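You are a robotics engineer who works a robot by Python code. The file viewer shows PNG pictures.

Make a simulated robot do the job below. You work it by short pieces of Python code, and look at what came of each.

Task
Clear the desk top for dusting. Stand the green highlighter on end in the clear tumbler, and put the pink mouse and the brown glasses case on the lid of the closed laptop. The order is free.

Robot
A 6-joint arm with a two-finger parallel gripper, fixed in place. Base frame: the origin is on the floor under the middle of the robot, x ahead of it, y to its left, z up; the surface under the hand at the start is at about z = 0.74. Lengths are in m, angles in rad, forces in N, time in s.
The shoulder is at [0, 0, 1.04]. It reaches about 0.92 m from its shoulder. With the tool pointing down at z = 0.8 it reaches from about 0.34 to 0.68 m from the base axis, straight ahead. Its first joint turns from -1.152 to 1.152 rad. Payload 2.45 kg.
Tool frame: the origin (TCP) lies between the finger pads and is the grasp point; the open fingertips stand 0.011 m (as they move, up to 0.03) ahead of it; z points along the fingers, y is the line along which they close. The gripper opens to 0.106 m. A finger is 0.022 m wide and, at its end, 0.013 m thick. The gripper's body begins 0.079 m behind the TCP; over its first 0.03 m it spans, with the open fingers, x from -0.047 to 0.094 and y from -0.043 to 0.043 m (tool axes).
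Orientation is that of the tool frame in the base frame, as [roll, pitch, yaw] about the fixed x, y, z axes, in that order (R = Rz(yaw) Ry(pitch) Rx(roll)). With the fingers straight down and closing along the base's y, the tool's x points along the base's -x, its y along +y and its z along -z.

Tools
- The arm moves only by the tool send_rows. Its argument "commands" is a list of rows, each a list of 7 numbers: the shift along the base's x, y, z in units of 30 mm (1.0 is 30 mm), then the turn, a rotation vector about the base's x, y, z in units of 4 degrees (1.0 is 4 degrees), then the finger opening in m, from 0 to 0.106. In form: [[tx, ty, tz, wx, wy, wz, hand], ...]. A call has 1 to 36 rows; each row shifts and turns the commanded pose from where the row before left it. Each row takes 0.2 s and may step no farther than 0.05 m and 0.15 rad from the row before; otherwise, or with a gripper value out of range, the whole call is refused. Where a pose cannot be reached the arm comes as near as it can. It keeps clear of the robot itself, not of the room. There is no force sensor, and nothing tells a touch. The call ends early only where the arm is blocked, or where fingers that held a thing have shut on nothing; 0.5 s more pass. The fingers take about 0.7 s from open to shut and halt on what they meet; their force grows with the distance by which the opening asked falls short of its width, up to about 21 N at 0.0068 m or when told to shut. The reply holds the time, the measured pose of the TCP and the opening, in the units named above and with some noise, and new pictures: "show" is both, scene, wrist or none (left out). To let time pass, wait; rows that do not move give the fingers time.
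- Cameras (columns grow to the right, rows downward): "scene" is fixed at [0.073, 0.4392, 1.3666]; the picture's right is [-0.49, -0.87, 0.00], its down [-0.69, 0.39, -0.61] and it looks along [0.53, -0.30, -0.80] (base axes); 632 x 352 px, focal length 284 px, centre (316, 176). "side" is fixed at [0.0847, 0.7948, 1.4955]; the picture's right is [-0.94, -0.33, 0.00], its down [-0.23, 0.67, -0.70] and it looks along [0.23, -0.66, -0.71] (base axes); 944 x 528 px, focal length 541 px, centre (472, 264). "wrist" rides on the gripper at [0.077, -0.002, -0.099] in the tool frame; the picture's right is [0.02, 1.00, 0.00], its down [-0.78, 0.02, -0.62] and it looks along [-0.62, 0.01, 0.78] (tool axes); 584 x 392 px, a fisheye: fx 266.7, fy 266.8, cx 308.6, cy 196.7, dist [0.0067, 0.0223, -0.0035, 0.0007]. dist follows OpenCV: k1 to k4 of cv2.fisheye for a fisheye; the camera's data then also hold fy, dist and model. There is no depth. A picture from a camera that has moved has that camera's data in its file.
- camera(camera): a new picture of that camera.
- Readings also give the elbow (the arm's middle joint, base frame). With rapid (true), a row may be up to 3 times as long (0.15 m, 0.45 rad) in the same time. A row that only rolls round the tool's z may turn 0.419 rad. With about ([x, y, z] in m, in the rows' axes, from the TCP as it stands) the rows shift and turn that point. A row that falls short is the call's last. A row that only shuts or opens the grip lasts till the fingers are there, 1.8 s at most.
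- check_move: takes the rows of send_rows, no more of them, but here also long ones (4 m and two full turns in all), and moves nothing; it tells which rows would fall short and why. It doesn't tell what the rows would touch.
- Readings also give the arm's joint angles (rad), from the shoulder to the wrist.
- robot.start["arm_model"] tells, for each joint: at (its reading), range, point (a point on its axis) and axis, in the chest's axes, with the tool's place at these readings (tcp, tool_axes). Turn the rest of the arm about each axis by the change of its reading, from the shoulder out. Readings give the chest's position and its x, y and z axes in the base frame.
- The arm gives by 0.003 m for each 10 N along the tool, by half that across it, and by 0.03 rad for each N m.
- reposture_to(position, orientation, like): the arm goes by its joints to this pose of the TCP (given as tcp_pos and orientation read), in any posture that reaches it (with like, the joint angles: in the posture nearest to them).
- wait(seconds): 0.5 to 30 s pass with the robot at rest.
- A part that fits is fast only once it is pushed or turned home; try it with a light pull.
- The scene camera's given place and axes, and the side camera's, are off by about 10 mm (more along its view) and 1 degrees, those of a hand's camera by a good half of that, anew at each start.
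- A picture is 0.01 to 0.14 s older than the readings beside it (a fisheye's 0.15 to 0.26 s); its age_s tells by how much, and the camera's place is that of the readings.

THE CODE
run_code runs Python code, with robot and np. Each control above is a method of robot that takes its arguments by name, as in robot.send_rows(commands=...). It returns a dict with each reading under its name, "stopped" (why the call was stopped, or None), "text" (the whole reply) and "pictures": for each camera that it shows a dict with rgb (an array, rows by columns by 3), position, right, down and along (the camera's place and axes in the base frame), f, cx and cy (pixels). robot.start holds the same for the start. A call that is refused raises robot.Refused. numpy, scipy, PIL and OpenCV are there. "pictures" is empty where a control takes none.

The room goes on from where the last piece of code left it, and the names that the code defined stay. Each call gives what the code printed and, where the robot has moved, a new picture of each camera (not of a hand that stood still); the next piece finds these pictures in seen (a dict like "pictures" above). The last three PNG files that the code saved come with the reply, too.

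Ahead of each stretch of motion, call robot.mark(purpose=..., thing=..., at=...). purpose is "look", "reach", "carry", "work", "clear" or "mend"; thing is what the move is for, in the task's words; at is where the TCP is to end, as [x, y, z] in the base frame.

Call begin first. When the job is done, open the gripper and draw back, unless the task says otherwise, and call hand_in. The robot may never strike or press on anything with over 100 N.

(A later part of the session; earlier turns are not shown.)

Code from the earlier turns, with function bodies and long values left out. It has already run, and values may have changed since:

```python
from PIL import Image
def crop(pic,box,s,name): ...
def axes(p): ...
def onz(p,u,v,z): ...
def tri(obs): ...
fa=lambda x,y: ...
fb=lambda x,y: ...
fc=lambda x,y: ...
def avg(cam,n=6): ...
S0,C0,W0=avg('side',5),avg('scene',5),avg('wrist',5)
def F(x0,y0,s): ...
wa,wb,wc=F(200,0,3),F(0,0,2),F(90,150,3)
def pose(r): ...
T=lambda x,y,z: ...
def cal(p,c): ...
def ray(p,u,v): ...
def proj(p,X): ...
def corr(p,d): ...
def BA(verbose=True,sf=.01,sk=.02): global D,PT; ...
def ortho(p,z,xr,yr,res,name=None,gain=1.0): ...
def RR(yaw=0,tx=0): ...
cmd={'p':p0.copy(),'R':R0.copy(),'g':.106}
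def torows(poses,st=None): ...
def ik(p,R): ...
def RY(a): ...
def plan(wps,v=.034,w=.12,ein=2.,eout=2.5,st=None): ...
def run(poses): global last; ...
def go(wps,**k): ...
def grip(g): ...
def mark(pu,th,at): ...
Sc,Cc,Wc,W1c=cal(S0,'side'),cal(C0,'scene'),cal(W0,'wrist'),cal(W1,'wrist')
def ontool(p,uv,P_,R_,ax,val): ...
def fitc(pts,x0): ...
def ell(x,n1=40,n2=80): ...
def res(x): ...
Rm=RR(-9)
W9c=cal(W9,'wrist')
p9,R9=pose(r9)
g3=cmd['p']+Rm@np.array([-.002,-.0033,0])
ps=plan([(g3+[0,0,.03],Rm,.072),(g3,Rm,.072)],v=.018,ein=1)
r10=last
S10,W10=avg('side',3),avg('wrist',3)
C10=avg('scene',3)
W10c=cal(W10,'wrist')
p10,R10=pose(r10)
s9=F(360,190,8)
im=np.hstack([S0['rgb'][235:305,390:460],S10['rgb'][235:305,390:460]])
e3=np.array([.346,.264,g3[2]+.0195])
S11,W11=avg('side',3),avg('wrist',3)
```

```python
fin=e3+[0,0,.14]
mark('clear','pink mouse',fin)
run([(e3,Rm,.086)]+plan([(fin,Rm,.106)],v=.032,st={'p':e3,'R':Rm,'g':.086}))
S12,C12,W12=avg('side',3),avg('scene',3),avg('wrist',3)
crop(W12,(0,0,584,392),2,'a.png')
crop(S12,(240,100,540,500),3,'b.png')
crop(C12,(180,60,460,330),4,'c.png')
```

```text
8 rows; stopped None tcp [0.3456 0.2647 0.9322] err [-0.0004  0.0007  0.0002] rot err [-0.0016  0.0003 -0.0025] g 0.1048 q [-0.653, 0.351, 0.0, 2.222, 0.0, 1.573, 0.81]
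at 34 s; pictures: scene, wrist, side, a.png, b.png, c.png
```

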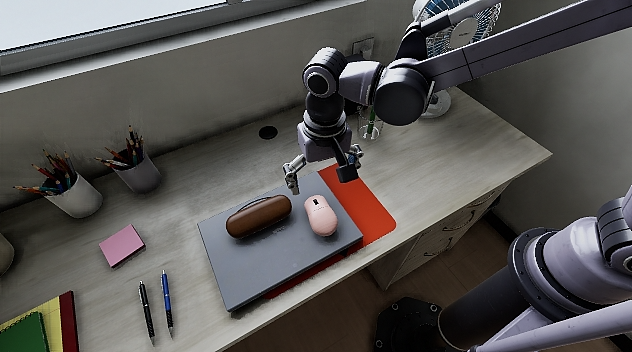

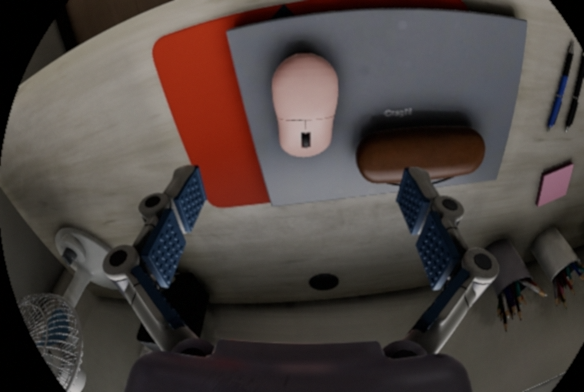

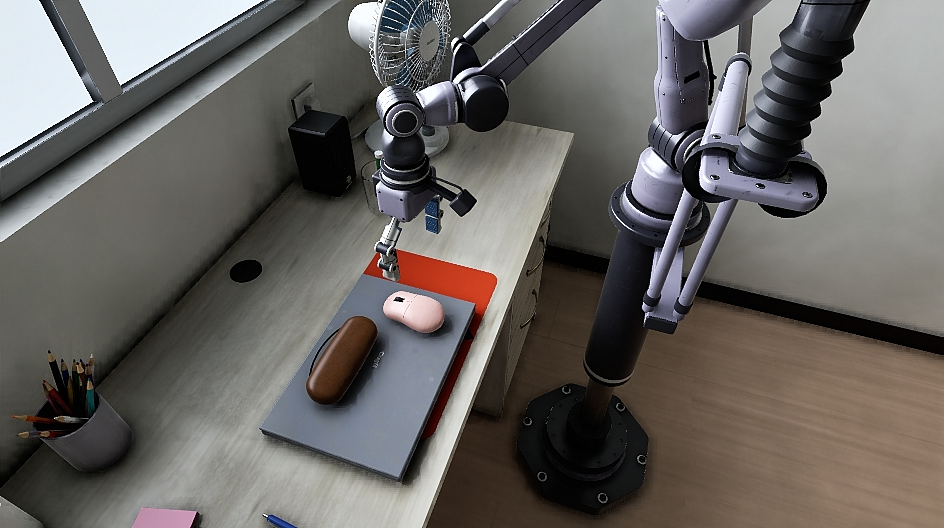

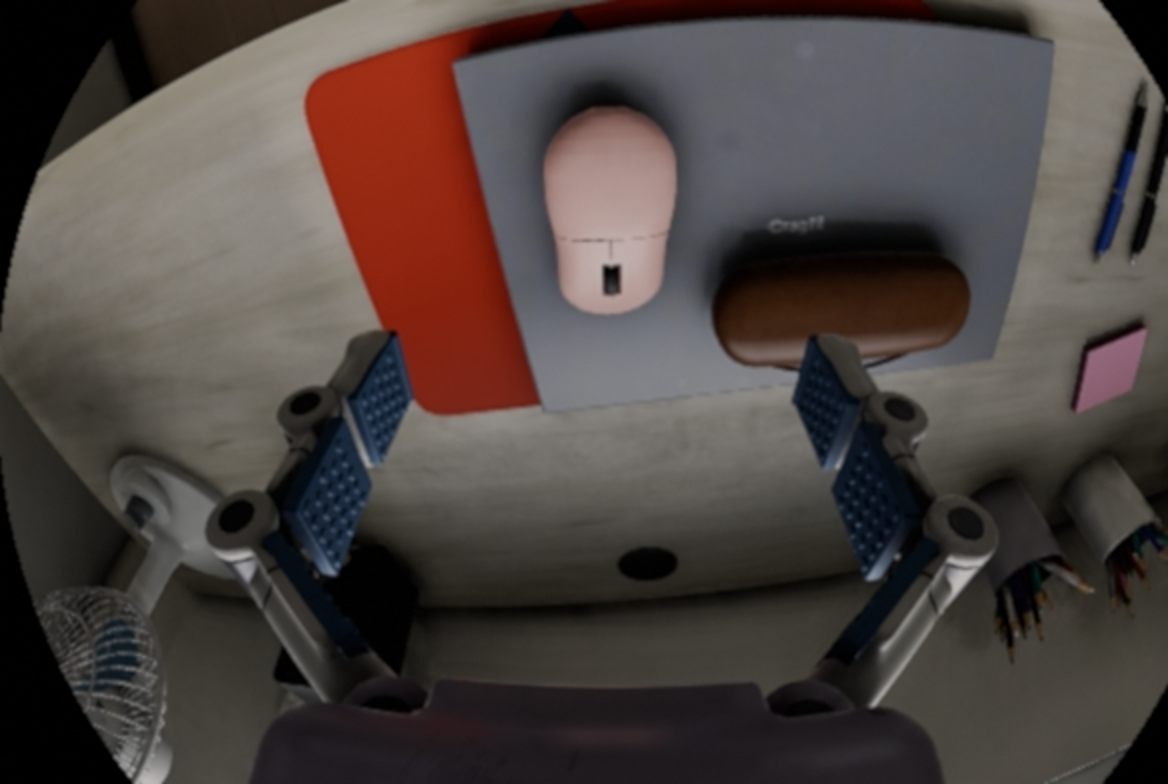

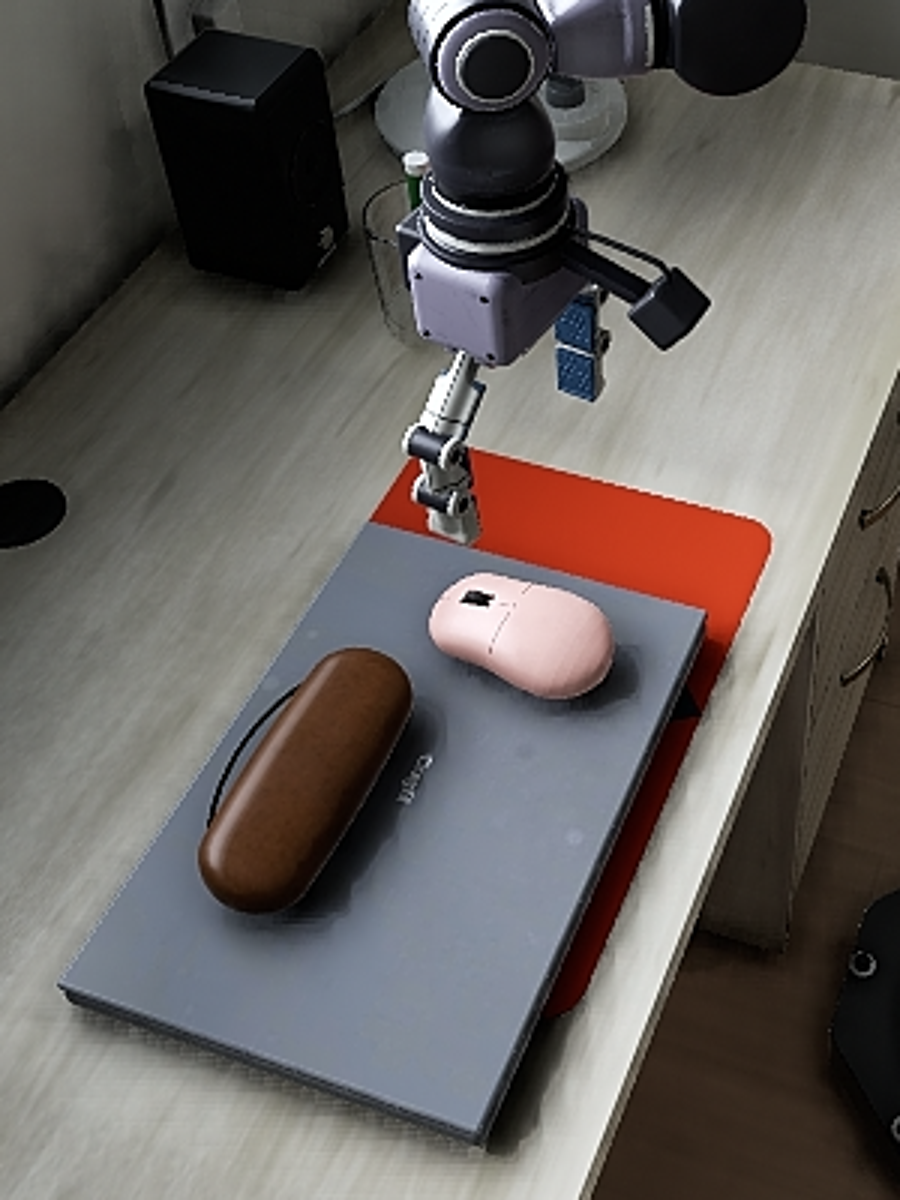

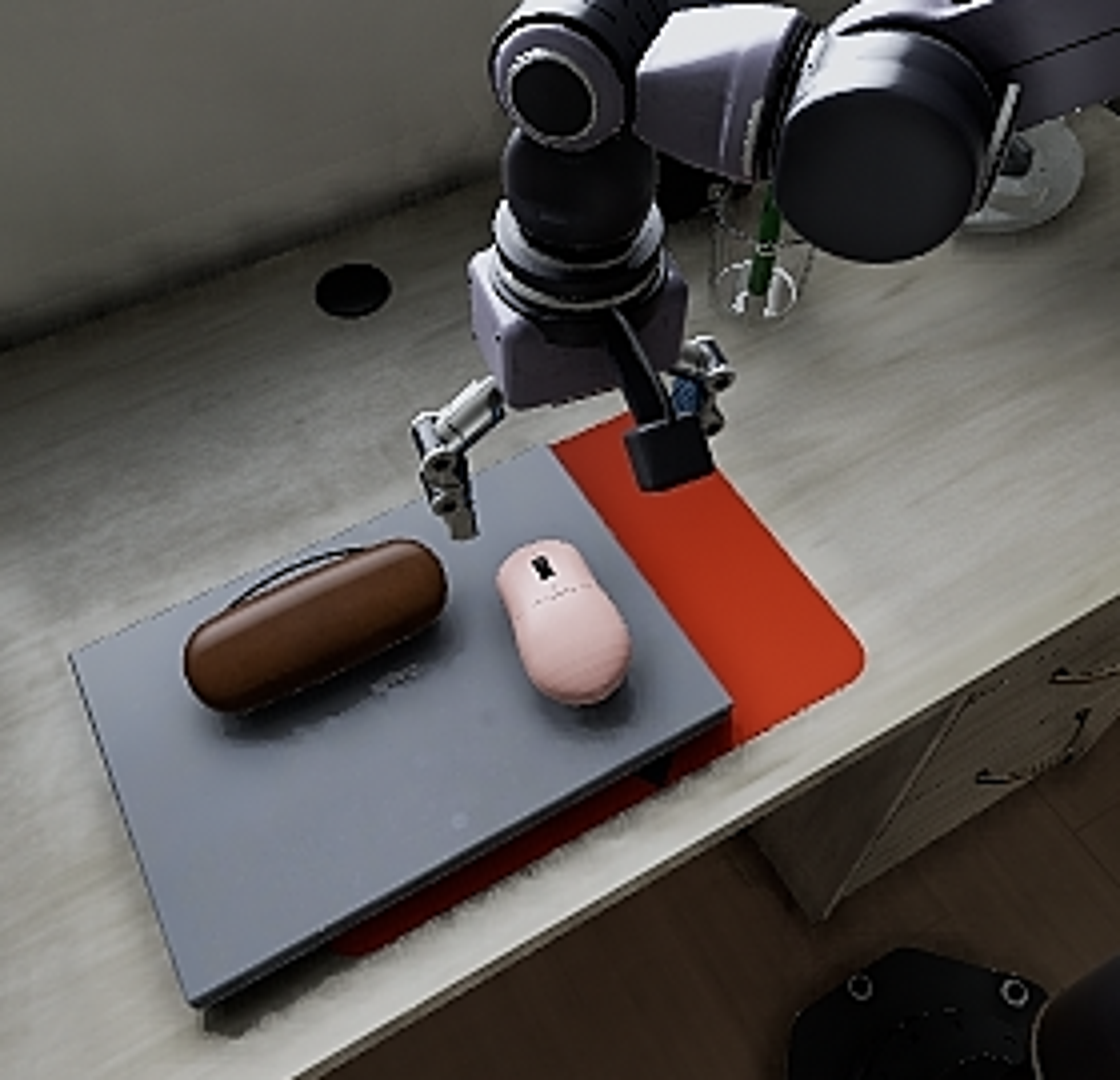

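Request:
hand_in()

```text
Handed in.
```

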